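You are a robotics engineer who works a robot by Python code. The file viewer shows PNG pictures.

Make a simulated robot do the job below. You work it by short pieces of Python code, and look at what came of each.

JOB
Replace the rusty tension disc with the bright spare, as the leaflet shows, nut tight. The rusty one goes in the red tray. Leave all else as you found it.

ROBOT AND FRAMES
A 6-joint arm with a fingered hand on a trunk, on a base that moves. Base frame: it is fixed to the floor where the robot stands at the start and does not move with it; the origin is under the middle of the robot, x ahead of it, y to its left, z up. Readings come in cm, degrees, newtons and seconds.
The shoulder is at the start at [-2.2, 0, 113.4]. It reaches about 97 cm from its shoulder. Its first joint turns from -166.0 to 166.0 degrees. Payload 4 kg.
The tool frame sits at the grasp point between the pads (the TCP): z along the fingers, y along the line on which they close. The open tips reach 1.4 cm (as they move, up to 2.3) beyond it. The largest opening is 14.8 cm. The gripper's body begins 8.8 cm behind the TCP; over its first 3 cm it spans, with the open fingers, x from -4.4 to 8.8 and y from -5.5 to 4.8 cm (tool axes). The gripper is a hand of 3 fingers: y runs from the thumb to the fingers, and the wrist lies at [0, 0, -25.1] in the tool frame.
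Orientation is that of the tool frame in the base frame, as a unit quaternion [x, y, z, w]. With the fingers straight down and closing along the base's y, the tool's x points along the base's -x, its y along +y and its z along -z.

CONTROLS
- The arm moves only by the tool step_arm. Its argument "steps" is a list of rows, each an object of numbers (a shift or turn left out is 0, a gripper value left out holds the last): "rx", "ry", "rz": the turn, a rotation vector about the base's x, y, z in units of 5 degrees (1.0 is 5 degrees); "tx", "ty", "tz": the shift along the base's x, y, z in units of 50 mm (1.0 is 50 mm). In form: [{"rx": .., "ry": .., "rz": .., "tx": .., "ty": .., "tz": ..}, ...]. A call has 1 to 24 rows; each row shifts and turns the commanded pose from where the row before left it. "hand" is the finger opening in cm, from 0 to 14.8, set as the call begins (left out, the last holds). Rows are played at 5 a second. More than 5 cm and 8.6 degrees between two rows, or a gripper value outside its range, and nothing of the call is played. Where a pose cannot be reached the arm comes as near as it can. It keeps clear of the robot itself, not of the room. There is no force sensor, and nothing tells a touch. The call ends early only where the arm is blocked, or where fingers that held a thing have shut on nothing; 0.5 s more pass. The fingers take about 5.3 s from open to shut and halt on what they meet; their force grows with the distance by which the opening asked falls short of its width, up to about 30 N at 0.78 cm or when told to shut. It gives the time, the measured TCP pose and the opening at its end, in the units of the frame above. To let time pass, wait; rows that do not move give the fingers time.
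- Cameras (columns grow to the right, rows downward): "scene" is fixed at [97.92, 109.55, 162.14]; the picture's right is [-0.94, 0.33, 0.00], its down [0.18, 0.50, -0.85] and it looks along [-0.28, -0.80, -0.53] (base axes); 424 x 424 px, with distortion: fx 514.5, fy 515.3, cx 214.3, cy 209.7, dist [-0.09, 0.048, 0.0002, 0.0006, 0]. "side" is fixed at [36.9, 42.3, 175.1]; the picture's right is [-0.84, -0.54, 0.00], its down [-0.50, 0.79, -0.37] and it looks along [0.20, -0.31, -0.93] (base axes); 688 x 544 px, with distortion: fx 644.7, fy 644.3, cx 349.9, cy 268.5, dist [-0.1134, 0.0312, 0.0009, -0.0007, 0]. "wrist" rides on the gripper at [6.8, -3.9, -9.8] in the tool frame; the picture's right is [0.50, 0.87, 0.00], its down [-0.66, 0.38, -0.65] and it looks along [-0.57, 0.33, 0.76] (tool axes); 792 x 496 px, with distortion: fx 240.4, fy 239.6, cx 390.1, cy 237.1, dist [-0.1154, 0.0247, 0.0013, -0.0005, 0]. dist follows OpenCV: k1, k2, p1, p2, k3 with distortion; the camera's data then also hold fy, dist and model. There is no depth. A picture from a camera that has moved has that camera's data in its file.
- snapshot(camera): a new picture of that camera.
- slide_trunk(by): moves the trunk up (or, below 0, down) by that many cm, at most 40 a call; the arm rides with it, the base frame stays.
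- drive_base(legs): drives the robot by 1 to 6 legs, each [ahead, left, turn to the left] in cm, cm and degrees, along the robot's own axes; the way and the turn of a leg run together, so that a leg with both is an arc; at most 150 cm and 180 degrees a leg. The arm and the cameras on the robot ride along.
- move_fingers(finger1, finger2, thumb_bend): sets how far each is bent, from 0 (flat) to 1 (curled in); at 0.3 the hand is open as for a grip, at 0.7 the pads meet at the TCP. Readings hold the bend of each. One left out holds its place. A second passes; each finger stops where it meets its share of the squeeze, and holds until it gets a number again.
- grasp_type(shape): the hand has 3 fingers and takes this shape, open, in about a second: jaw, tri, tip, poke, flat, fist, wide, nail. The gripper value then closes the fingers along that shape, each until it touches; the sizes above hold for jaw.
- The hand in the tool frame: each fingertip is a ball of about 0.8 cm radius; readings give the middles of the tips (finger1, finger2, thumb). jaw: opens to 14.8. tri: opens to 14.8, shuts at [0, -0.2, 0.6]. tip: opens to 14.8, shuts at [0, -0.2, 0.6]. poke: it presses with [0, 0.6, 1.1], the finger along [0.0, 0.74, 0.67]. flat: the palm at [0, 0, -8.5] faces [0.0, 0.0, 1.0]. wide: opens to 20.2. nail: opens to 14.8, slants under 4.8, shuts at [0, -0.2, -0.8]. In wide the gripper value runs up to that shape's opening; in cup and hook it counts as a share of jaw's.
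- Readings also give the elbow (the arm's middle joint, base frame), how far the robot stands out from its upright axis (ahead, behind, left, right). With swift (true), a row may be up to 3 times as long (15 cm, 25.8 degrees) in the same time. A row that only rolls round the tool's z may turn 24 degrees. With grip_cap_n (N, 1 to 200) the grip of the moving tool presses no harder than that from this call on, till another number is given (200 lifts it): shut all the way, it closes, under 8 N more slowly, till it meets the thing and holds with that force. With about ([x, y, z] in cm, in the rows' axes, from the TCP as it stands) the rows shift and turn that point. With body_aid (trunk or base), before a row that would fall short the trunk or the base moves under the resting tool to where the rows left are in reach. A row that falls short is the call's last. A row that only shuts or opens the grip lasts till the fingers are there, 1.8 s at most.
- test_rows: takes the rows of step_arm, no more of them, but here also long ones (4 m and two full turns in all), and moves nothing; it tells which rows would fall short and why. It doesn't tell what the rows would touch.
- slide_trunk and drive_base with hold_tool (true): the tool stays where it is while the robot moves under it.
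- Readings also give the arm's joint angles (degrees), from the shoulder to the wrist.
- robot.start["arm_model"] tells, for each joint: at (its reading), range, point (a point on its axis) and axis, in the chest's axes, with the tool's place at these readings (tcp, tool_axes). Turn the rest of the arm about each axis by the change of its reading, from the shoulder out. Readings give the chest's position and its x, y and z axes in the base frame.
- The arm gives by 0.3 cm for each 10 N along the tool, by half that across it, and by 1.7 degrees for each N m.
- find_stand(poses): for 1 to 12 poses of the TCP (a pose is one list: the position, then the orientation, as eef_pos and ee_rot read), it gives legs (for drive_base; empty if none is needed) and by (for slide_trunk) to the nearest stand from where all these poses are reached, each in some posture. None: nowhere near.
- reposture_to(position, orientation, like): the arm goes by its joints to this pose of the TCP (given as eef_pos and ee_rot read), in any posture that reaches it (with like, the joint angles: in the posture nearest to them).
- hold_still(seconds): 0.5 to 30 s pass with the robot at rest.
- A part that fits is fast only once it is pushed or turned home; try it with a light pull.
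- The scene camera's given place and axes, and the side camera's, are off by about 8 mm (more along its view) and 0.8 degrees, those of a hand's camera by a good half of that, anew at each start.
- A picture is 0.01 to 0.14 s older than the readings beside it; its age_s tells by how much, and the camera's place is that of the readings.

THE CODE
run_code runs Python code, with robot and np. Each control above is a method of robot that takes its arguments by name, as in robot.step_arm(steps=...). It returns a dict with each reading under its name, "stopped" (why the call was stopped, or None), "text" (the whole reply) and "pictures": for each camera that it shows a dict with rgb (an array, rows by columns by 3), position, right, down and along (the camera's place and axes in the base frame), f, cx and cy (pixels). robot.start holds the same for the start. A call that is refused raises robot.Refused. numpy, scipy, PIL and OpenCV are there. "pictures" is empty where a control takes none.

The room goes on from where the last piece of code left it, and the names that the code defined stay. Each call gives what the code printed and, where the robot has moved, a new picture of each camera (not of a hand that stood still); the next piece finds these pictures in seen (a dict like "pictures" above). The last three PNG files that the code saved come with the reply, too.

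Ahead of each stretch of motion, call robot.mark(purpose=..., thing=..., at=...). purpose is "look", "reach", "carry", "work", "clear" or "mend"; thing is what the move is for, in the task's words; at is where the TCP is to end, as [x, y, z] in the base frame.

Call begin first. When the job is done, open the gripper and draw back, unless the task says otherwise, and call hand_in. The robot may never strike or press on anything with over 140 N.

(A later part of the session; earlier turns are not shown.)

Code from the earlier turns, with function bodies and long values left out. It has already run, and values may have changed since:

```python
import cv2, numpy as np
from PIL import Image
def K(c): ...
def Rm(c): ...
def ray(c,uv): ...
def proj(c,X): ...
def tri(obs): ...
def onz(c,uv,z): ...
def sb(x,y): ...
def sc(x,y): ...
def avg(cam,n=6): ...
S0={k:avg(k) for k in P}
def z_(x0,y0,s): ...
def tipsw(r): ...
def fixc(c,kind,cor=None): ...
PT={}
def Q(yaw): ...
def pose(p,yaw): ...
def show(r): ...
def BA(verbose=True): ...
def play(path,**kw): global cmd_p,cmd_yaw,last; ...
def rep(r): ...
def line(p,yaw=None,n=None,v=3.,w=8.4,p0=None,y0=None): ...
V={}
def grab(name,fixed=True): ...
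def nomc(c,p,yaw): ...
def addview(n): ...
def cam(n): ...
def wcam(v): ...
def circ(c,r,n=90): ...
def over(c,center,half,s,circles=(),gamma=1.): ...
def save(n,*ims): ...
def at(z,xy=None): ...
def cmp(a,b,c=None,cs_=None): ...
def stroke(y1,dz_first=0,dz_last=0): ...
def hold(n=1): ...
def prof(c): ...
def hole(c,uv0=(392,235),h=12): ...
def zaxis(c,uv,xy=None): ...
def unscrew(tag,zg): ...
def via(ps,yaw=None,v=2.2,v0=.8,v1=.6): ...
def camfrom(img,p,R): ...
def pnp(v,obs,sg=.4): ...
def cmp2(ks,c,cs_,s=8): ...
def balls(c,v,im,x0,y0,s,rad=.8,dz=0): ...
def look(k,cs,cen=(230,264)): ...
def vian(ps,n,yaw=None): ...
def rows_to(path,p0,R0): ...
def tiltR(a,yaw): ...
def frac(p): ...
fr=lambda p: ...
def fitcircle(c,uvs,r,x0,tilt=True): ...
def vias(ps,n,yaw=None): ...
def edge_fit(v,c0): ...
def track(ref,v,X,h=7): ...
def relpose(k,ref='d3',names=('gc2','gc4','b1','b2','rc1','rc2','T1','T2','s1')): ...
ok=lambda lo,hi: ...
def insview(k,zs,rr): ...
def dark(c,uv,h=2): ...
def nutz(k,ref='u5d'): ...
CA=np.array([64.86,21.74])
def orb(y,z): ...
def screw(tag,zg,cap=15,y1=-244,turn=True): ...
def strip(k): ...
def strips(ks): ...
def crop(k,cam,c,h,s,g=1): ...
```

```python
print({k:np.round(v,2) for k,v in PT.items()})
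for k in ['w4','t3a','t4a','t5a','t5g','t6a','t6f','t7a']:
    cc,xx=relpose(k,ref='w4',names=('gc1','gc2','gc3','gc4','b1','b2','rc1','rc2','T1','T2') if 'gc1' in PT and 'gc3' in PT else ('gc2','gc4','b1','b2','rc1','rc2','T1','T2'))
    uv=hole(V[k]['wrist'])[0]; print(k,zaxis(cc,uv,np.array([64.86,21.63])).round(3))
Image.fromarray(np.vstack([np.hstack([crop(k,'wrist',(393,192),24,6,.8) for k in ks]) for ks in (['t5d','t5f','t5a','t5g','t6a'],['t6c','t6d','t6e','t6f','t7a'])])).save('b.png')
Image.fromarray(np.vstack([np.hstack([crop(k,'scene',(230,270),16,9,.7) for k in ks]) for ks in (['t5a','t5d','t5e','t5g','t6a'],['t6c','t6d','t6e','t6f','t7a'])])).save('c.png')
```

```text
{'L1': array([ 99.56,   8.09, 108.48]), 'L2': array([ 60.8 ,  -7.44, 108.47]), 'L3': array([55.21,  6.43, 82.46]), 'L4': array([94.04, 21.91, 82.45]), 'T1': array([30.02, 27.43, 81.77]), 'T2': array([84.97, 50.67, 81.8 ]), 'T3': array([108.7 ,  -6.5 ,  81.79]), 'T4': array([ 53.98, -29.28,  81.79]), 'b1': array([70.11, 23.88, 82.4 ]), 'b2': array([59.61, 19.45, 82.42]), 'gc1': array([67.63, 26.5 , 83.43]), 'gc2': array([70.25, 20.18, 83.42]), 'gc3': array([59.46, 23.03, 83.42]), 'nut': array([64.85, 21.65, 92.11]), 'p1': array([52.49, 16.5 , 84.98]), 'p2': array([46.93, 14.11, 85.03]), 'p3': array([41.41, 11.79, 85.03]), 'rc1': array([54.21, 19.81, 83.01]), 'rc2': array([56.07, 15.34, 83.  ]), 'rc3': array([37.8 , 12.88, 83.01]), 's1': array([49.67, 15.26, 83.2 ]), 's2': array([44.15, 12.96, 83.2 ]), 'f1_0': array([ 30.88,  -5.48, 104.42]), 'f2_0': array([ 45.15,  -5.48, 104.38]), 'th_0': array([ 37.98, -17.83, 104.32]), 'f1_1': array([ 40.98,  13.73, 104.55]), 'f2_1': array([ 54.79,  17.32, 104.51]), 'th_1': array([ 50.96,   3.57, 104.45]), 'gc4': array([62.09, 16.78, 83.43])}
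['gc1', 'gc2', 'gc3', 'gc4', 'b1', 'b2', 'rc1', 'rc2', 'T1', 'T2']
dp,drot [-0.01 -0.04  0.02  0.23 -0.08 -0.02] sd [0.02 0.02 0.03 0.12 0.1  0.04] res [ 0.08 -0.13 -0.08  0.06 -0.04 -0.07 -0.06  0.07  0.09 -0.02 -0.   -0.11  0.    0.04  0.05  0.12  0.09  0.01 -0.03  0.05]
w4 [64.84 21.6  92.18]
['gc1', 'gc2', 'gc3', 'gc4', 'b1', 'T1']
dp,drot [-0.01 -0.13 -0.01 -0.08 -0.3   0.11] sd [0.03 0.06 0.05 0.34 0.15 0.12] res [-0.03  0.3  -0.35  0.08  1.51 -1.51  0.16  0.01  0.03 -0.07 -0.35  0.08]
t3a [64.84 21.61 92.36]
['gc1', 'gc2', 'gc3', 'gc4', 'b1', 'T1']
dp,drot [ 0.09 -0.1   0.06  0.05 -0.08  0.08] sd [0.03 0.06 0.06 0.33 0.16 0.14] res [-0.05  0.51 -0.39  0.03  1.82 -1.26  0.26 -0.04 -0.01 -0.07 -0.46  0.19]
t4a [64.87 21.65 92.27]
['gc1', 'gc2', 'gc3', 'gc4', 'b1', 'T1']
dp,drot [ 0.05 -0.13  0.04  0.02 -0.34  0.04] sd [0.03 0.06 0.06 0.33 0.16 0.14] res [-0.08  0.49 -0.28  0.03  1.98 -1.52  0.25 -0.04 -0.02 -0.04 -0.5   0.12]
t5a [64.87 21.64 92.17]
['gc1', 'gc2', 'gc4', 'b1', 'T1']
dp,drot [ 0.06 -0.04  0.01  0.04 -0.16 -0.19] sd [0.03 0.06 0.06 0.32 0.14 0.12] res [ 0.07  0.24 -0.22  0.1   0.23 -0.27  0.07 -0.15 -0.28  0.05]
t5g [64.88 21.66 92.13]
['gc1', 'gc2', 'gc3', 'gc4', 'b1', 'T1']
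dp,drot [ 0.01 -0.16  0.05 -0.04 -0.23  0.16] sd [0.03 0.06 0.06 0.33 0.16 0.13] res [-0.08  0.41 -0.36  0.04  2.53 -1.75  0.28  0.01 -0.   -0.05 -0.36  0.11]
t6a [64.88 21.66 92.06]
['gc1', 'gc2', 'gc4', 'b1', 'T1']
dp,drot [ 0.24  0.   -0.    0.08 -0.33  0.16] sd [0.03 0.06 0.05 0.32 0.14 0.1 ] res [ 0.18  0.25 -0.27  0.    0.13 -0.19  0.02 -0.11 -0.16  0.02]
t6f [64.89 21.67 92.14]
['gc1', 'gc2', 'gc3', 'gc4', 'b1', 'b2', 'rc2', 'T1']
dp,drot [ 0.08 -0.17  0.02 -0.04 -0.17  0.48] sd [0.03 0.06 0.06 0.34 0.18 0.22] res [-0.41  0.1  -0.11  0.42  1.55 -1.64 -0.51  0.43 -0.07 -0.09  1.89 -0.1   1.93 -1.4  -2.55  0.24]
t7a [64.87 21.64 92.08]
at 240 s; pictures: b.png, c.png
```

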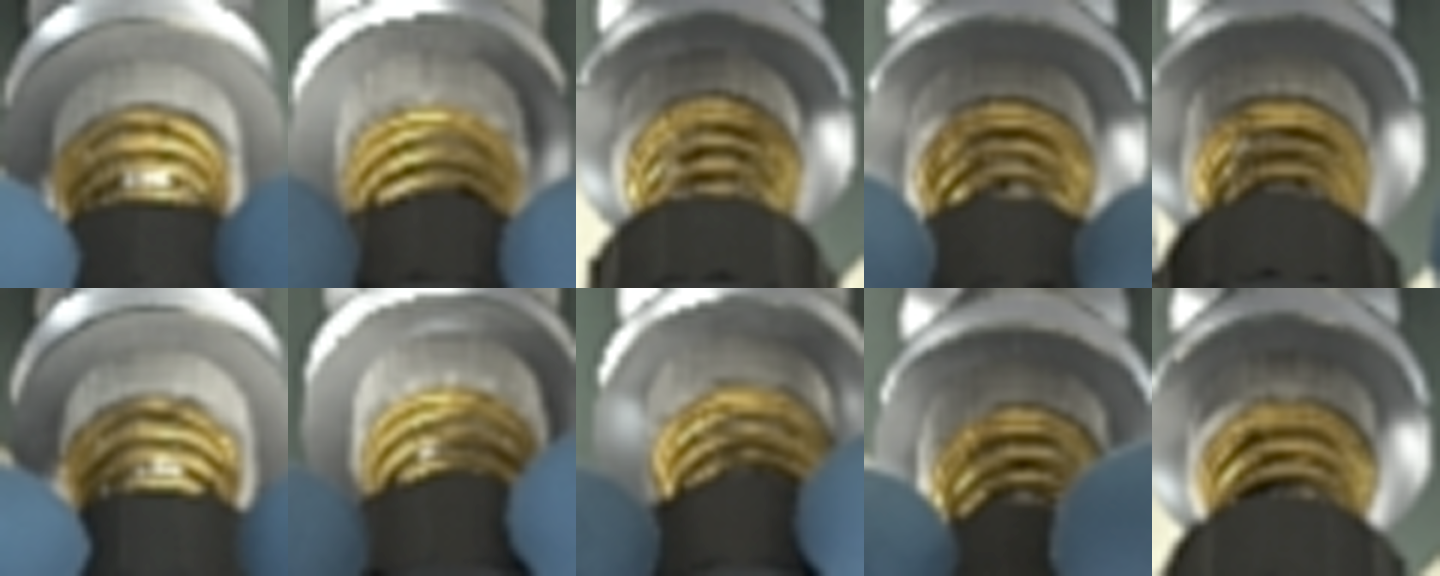

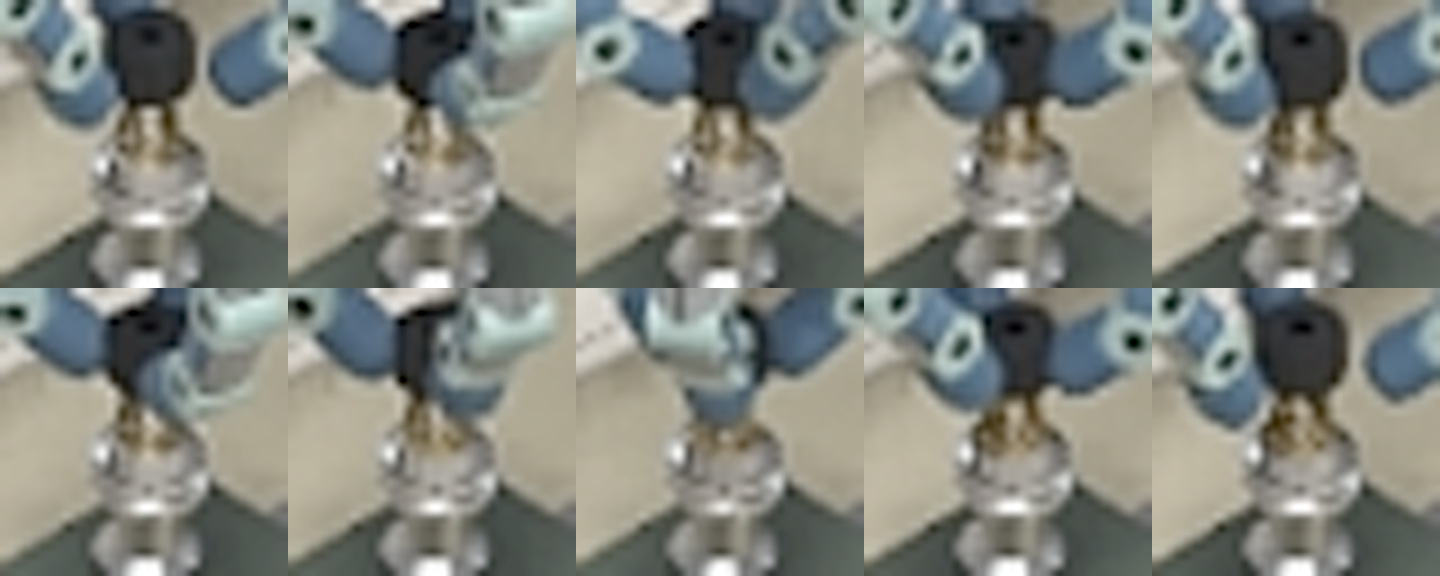

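```python
robot.mark(purpose='work',thing='nut',at=[64.86,21.74,91.97])
play([(at(91.99,CA),y) for _,y in stroke(-165)]); grab('t7b')
play(hold(),hand=0,grip_cap_n=22); grab('t7c')
play(stroke(-244,dz_first=-.02)); grab('t7d')
strips(['t7a','t7b','t7c','t7d'])
for k in ['w4','t4a','t5a','t5g','t6a','t6f','t7a','t7d']:
    cc,xx=relpose(k,ref='w4',names=('gc1','gc2','gc4','b1','T1'))
    uv=hole(V[k]['wrist'])[0]; print(k,zaxis(cc,uv,np.array([64.86,21.63])).round(3),prof(V[k]['scene']).round())
Image.fromarray(np.hstack([crop(k,'wrist',(391,212),45,4,.5) for k in ['t7a','t7b','t7c','t7d']])).save('b.png')
Image.fromarray(np.hstack([crop(k,'scene',(230,270),16,9,.7) for k in ['t6f','t7a','t7b','t7c','t7d']])).save('c.png')
```

```text
t 241.8 cmd [64.86 21.74 91.99] -165.0 err [-0.04 -0.06 -0.1 ] [0.08 0.24 0.06] gap 3.26 tips [[2.1, 1.26, 0.63], [-2.06, 1.13, 0.67], [0.05, -2.42, 0.61]] j [3.8, 38.8, 0.0, 84.5, 0.7, 49.7, 85.2] 
t 243.3 cmd [64.86 21.74 91.99] -165.0 err [-0.03 -0.12 -0.05] [ 0.08  0.24 -0.05] gap 1.84 tips [[1.31, 0.83, 0.54], [-1.31, 0.9, 0.58], [0.08, -1.62, 0.48]] j [3.9, 38.9, 0.0, 84.5, 0.8, 49.7, 85.3] 
t 244.8 cmd [64.86 21.74 91.97] -244.0 err [ 0.08 -0.31 -0.12] [ 0.35 -0.08 -0.01] gap 1.74 tips [[1.06, -0.41, 0.22], [-0.59, 1.63, 0.24], [-0.01, -1.4, 0.42]] j [4.2, 39.0, 0.0, 84.6, 1.1, 49.1, 163.8] 
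['gc1', 'gc2', 'gc4', 'b1', 'T1']
dp,drot [0. 0. 0. 0. 0. 0.] sd [0.02 0.05 0.05 0.3  0.13 0.09] res [0. 0. 0. 0. 0. 0. 0. 0. 0. 0.]
w4 [64.86 21.64 92.18] [ 98.  78.  26.  27.  16.  12.  29.  30.  29.  30.  29.  28.  23.  81.  96.  96. 102.]
['gc1', 'gc2', 'gc4', 'b1', 'T1']
dp,drot [ 0.09 -0.09  0.08  0.04 -0.07  0.02] sd [0.03 0.06 0.07 0.33 0.16 0.11] res [ 0.08  0.46 -0.33 -0.03  0.33 -0.22  0.08 -0.11 -0.24  0.08]
t4a [64.88 21.66 92.28] [ 83.  65.  24.  25.   8.  21.  32.  30.  26.  26.  26.  21.  45. 126. 105. 120. 107.]
['gc1', 'gc2', 'gc4', 'b1', 'T1']
dp,drot [ 0.05 -0.12  0.05  0.   -0.35 -0.02] sd [0.03 0.06 0.06 0.33 0.16 0.11] res [ 0.05  0.45 -0.24 -0.04  0.33 -0.22  0.07 -0.07 -0.26  0.01]
t5a [64.87 21.65 92.19] [ 90.  78.  20.  26.  14.  16.  30.  29.  27.  26.  27.  24.  21. 118. 106. 120. 107.]
['gc1', 'gc2', 'gc4', 'b1', 'T1']
dp,drot [ 0.06 -0.04  0.01  0.04 -0.16 -0.19] sd [0.03 0.06 0.06 0.32 0.14 0.12] res [ 0.07  0.24 -0.22  0.1   0.23 -0.27  0.07 -0.15 -0.28  0.05]
t5g [64.88 21.66 92.13] [ 75.  80.  63.  23.  17.   9.  25.  25.  27.  31.  33.  29.  23.  79. 109. 112. 107.]
['gc1', 'gc2', 'gc4', 'b1', 'T1']
dp,drot [ 0.02 -0.15  0.07 -0.06 -0.22  0.12] sd [0.03 0.06 0.07 0.33 0.15 0.11] res [ 0.05  0.37 -0.29 -0.03  0.36 -0.15  0.09 -0.08 -0.18 -0.  ]
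t6a [64.89 21.67 92.08] [ 81.  71.  40.  26.  18.   9.  27.  29.  28.  27.  28.  26.  22.  74. 103. 112. 116.]
['gc1', 'gc2', 'gc4', 'b1', 'T1']
dp,drot [ 0.24  0.   -0.    0.08 -0.33  0.16] sd [0.03 0.06 0.05 0.32 0.14 0.1 ] res [ 0.18  0.25 -0.27  0.    0.13 -0.19  0.02 -0.11 -0.16  0.02]
t6f [64.89 21.67 92.14] [128. 102.  53.  21.  20.   7.  25.  28.  27.  29.  32.  31.  23.  59. 110.  95.  88.]
['gc1', 'gc2', 'gc4', 'b1', 'T1']
dp,drot [ 0.05 -0.12 -0.01  0.04 -0.25 -0.04] sd [0.03 0.06 0.06 0.34 0.15 0.13] res [ 0.12  0.26 -0.26  0.05  0.27 -0.5   0.09 -0.03 -0.36  0.05]
t7a [64.88 21.66 92.11] [ 97.  78.  40.  26.  20.   6.  26.  29.  29.  27.  27.  26.  21.  61. 108.  81.  97.]
['gc1', 'gc4', 'T1']
dp,drot [ 0.21 -0.23 -0.1  -0.16 -0.47 -0.11] sd [0.04 0.07 0.07 0.36 0.15 0.11] res [ 0.07 -0.04 -0.02 -0.08 -0.06 -0.04]
t7d [64.9  21.69 92.32] [170. 153.  81.  15.  18.   7.  25.  29.  28.  28.  28.  27.  20.  80. 152. 113. 104.]
at 245 s; pictures: scene, wrist, side, a.png, b.png, c.png
```

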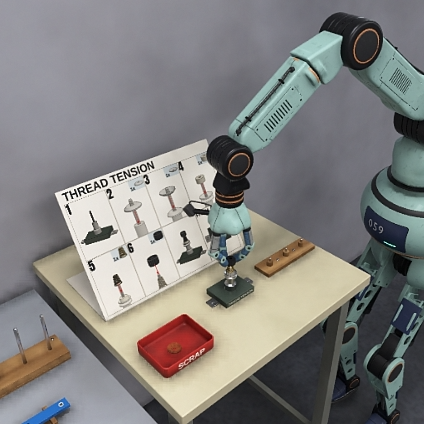

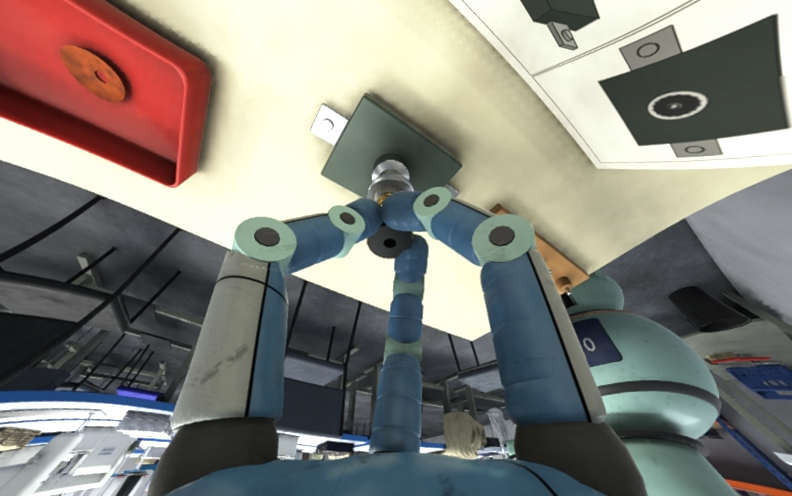

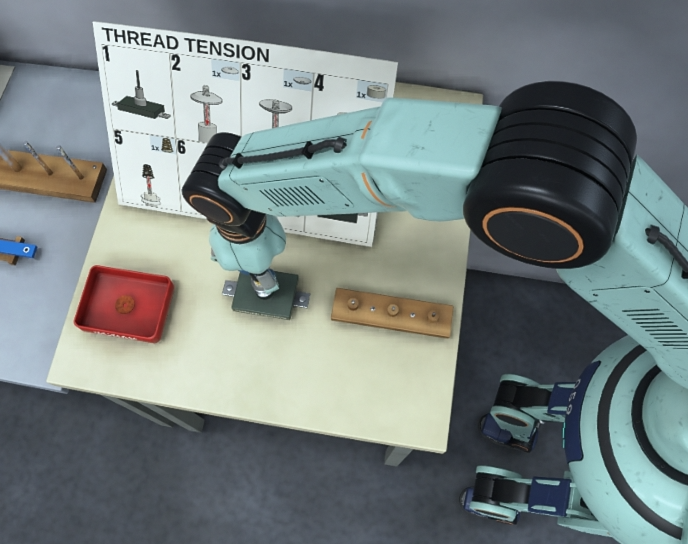

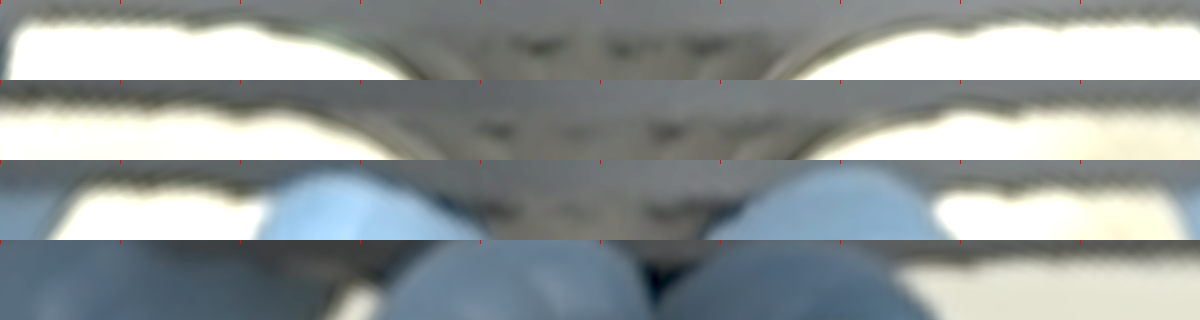

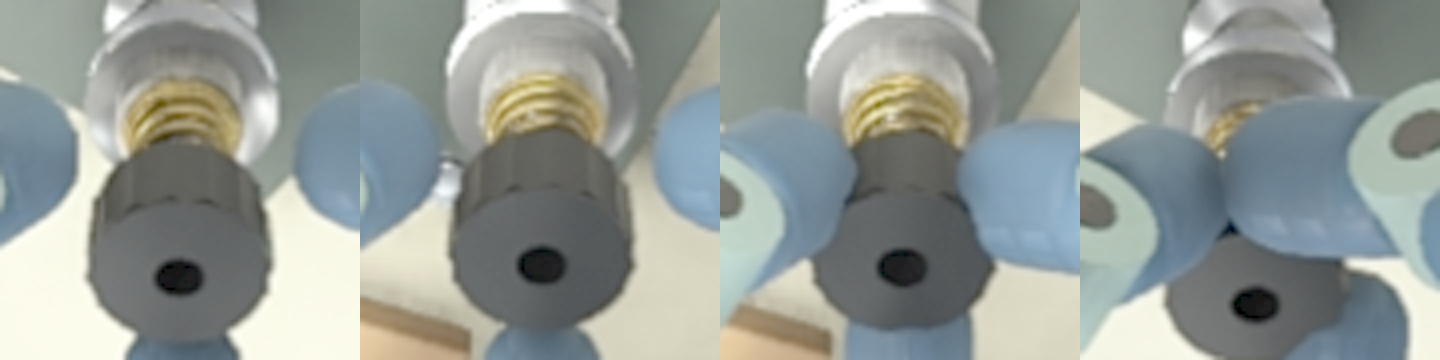

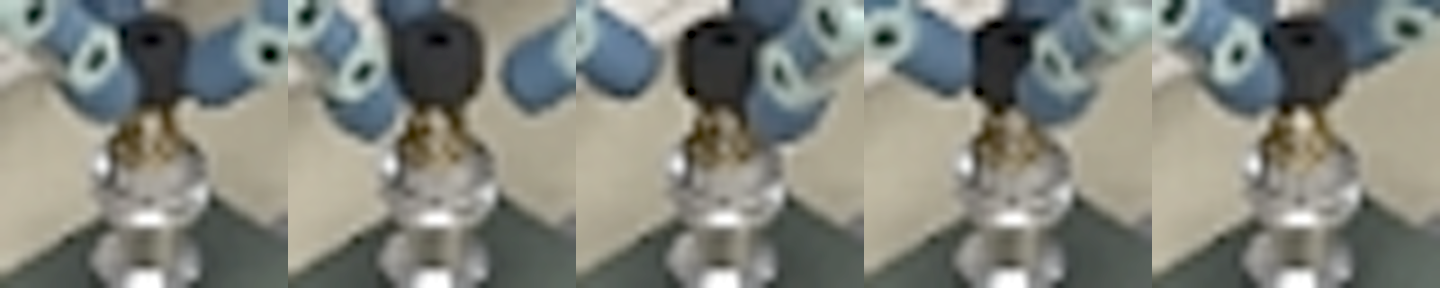

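```python
robot.mark(purpose='clear',thing='nut',at=[54,19,103])
play(hold(),hand=4.0); grab('t8a')
strips(['t7a','t8a'])
for k in ['t7a','t8a']:
    cc,xx=relpose(k,ref='w4',names=('gc1','gc2','gc4','b1','T1'))
    uv=hole(V[k]['wrist'])[0]; print(k,zaxis(cc,uv,np.array([64.86,21.63])).round(3),prof(V[k]['scene']).round())
Image.fromarray(np.hstack([crop(k,'wrist',(391,202),55,4,.5) for k in ['w4','t7a','t8a']])).save('b.png')
Image.fromarray(np.hstack([crop(k,'scene',(230,270),20,9,.7) for k in ['w4','t7a','t8a']])).save('c.png')
```

```text
t 246.1 cmd [64.86 21.74 91.97] -244.0 err [-0.06 -0.14  0.11] [ 0.33 -0.34 -0.01] gap 4.04 tips [[2.46, 1.29, 0.62], [-2.43, 1.52, 0.55], [-0.08, -2.82, 0.56]] j [4.0, 38.6, 0.0, 85.0, 1.0, 49.0, 163.9] 
['gc1', 'gc2', 'gc4', 'b1', 'T1']
dp,drot [ 0.05 -0.12 -0.01  0.04 -0.25 -0.04] sd [0.03 0.06 0.06 0.34 0.15 0.13] res [ 0.12  0.26 -0.26  0.05  0.27 -0.5   0.09 -0.03 -0.36  0.05]
t7a [64.88 21.66 92.11] [ 97.  78.  40.  26.  20.   6.  26.  29.  29.  27.  27.  26.  21.  61. 108.  81.  97.]
['gc1', 'gc2', 'gc4', 'b1', 'T1']
dp,drot [ 0.06 -0.14  0.02  0.01 -0.38  0.05] sd [0.03 0.06 0.06 0.34 0.15 0.12] res [ 0.1   0.42 -0.24  0.02  0.3  -0.33  0.04 -0.09 -0.27  0.02]
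t8a [64.88 21.66 92.08] [117. 108.  57.  25.  20.   6.  28.  29.  29.  29.  29.  27.  23.  60. 109.  82.  96.]
at 246 s; pictures: scene, wrist, side, a.png, b.png, c.png
```

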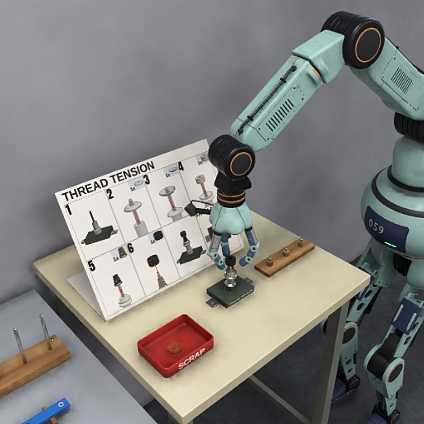

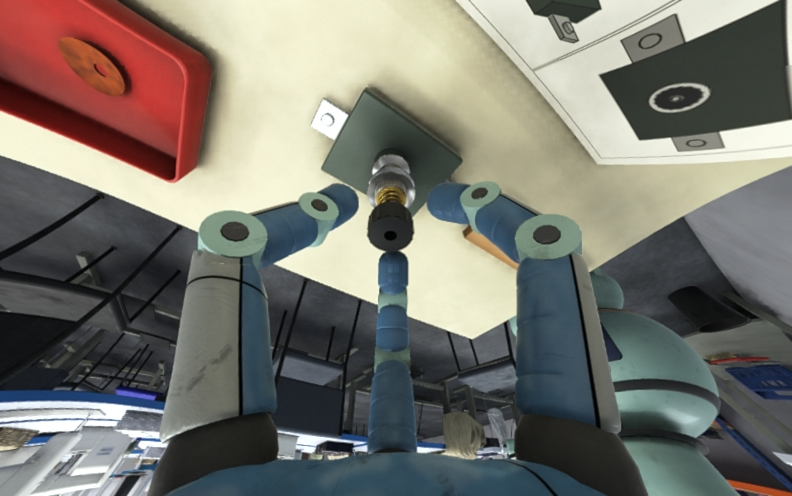

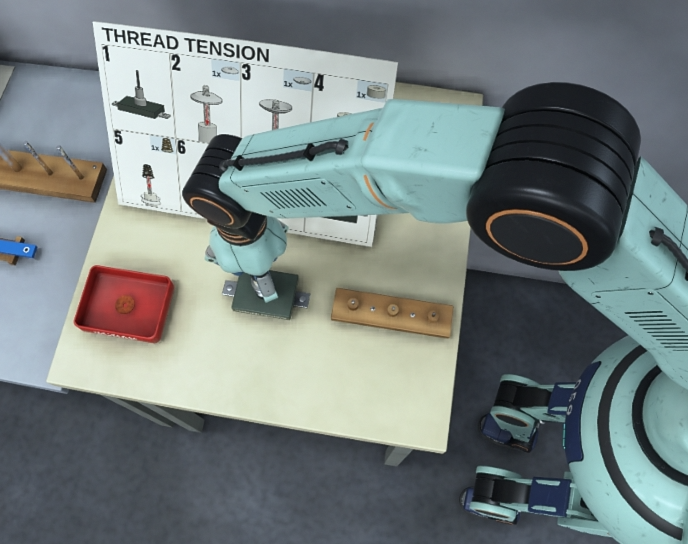

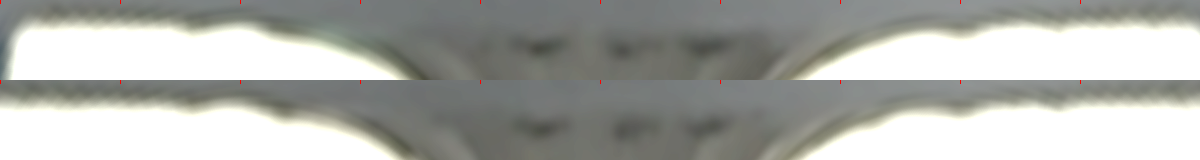

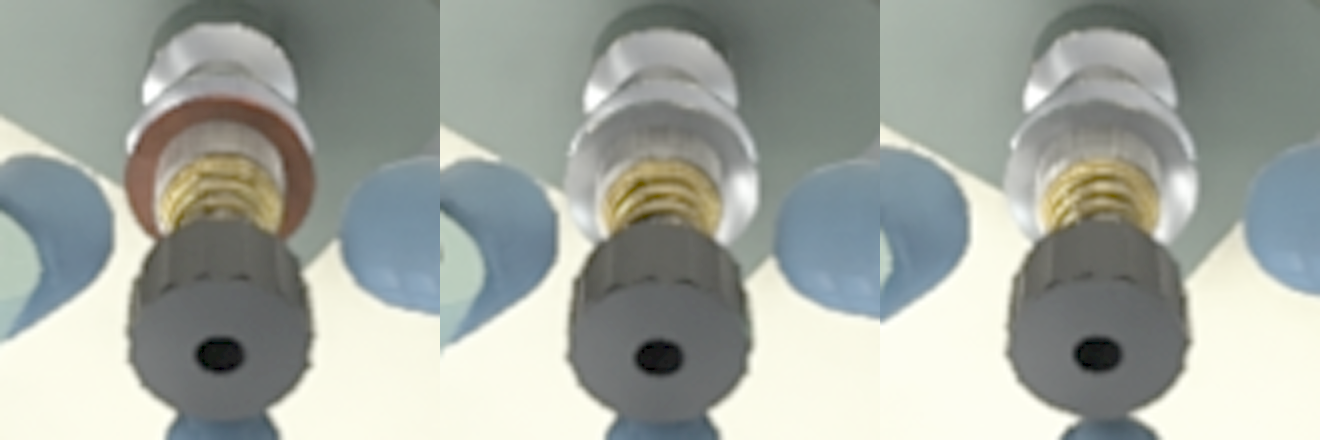

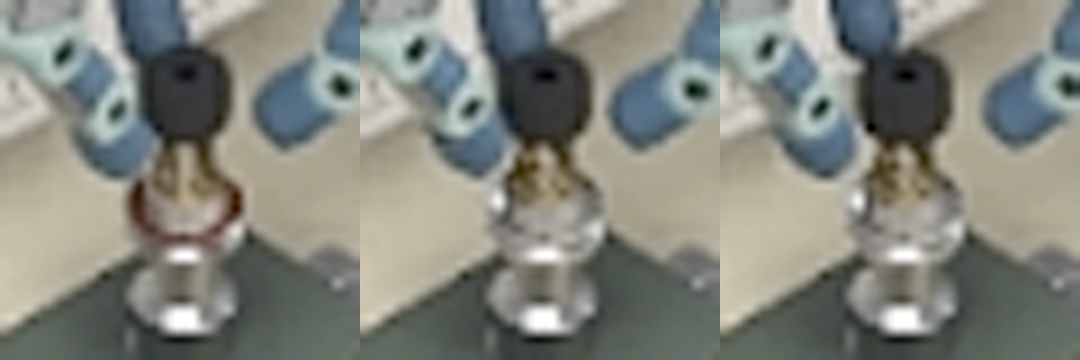

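```python
robot.mark(purpose='clear',thing='nut',at=[53,19,105])
play(via([(64.86,21.74,96.0),(62.5,21.2,100.5),(53,19,105)],v=3.,v0=1.,v1=1.),hand=9)
grab('fin')
print(prof(V['fin']['scene']).round()); print(prof(S0['scene']).round())
V['S0']=S0
Image.fromarray(np.hstack([crop(k,'scene',(230,275),35,8,.8) for k in ['S0','fin']])).save('a.png')
Image.fromarray(np.hstack([S0['side']['rgb'],V['fin']['side']['rgb']])).save('b.png')
Image.fromarray(cv2.resize(np.hstack([S0['scene']['rgb'],V['fin']['scene']['rgb']]),None,fx=1.7,fy=1.7,interpolation=cv2.INTER_CUBIC)).save('c.png')
```

```text
t 248.6 cmd [ 53.  19. 105.] -244.0 err [-0.05  0.11  0.06] [ 0.33 -0.34  0.15] gap 8.93 tips [[4.47, 2.61, 0.61], [-4.64, 2.63, 0.58], [-0.02, -5.27, 0.56]] j [4.7, 12.1, 0.0, 107.1, 1.1, 53.3, 163.2] 
[204. 186.  91.  30.  28.  11.  39.  41.  38.  36.  36.  34.  27.  76. 124.  92. 108.]
[212. 197.  35.  35.  24.  18.  42.  43.  37.  36.  36.  33.  27. 115. 125. 120. 120.]
at 249 s; pictures: scene, wrist, side, a.png, b.png, c.png
```

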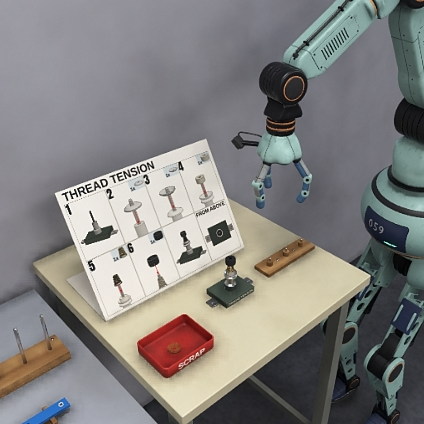

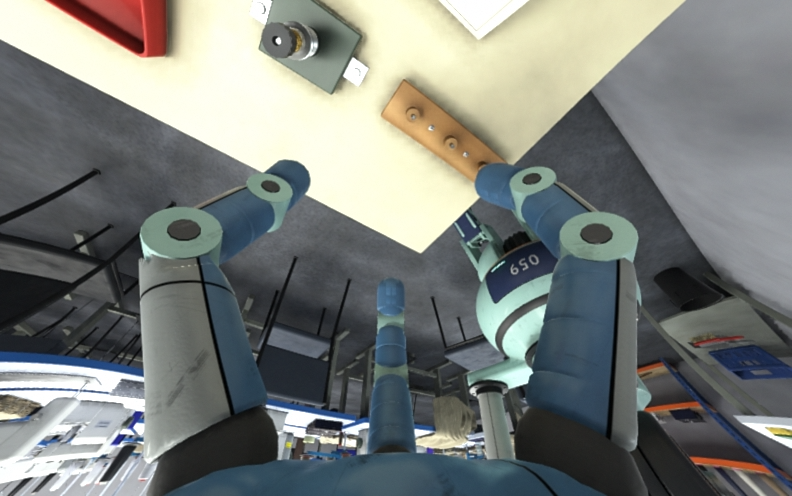

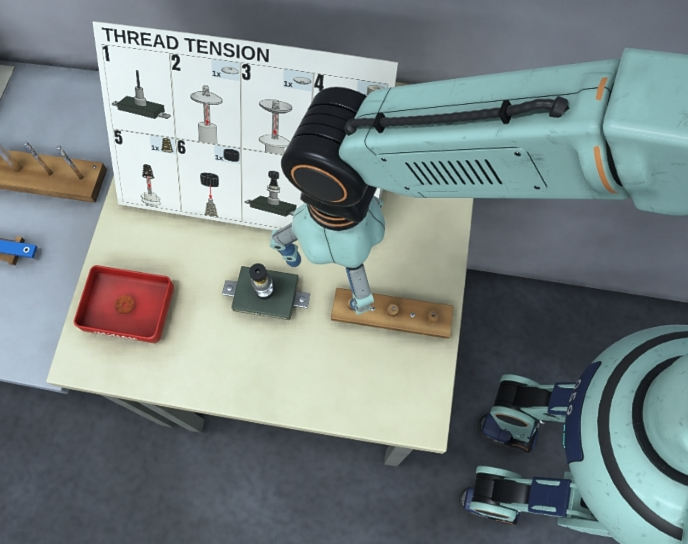

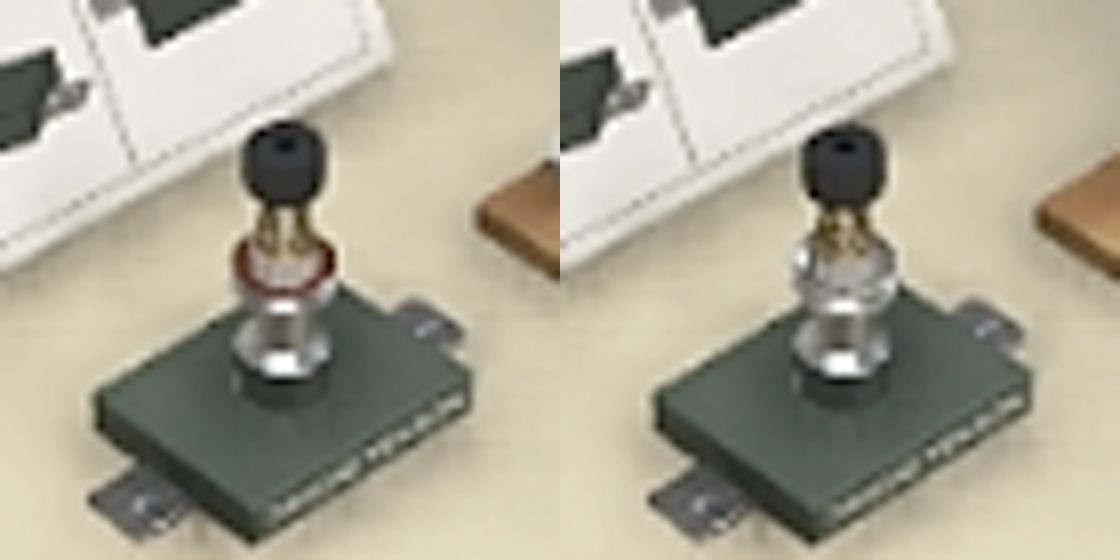

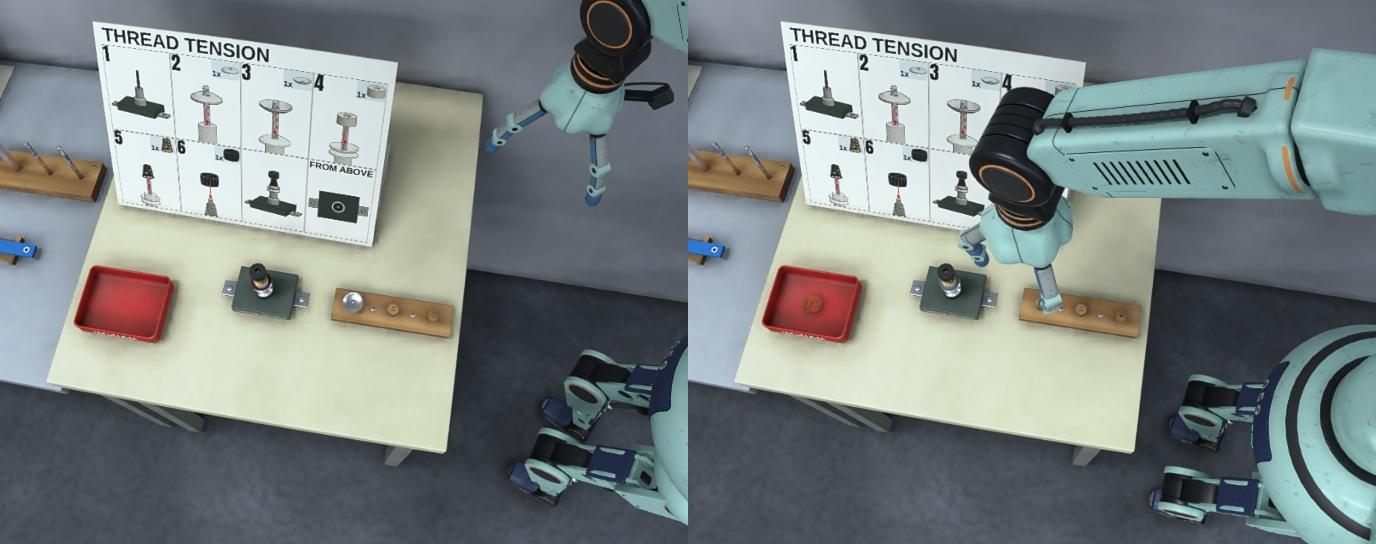

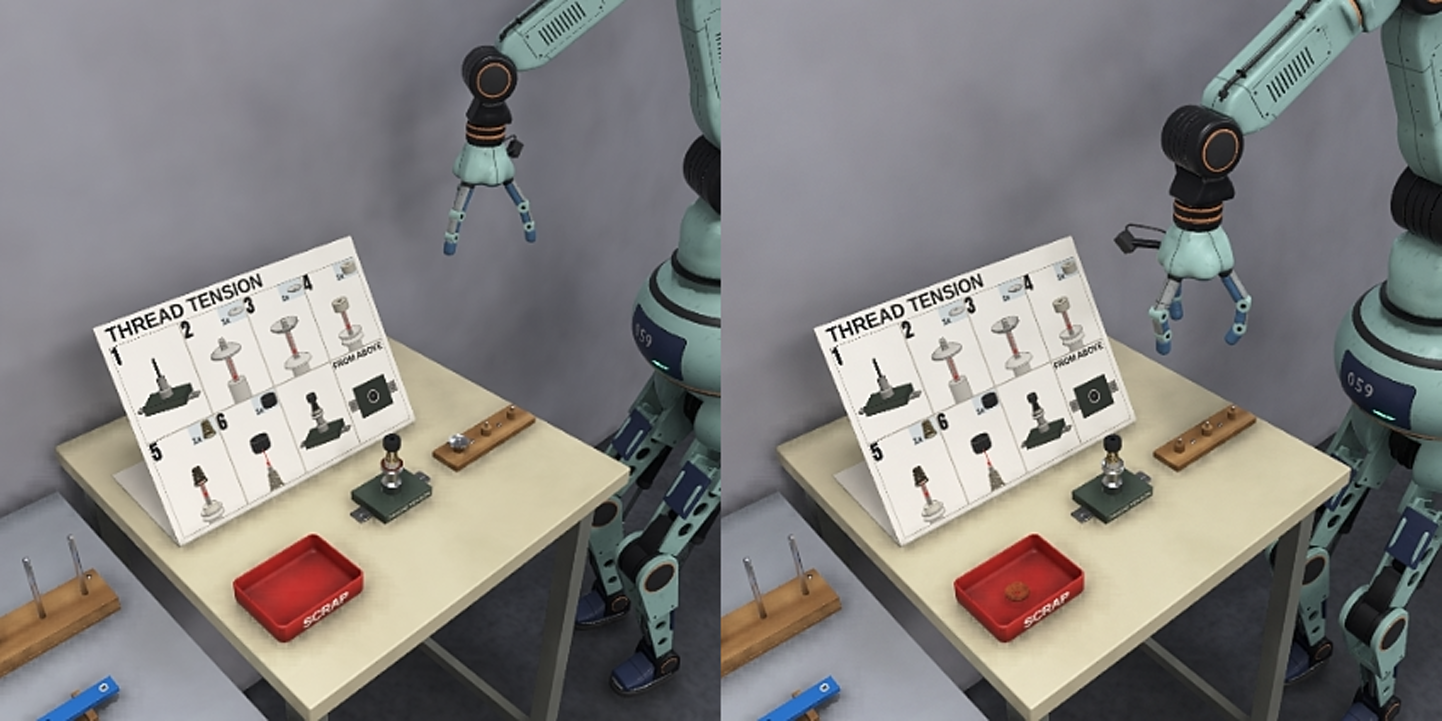

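Request:
hand_in()

```text
Handed in.
```

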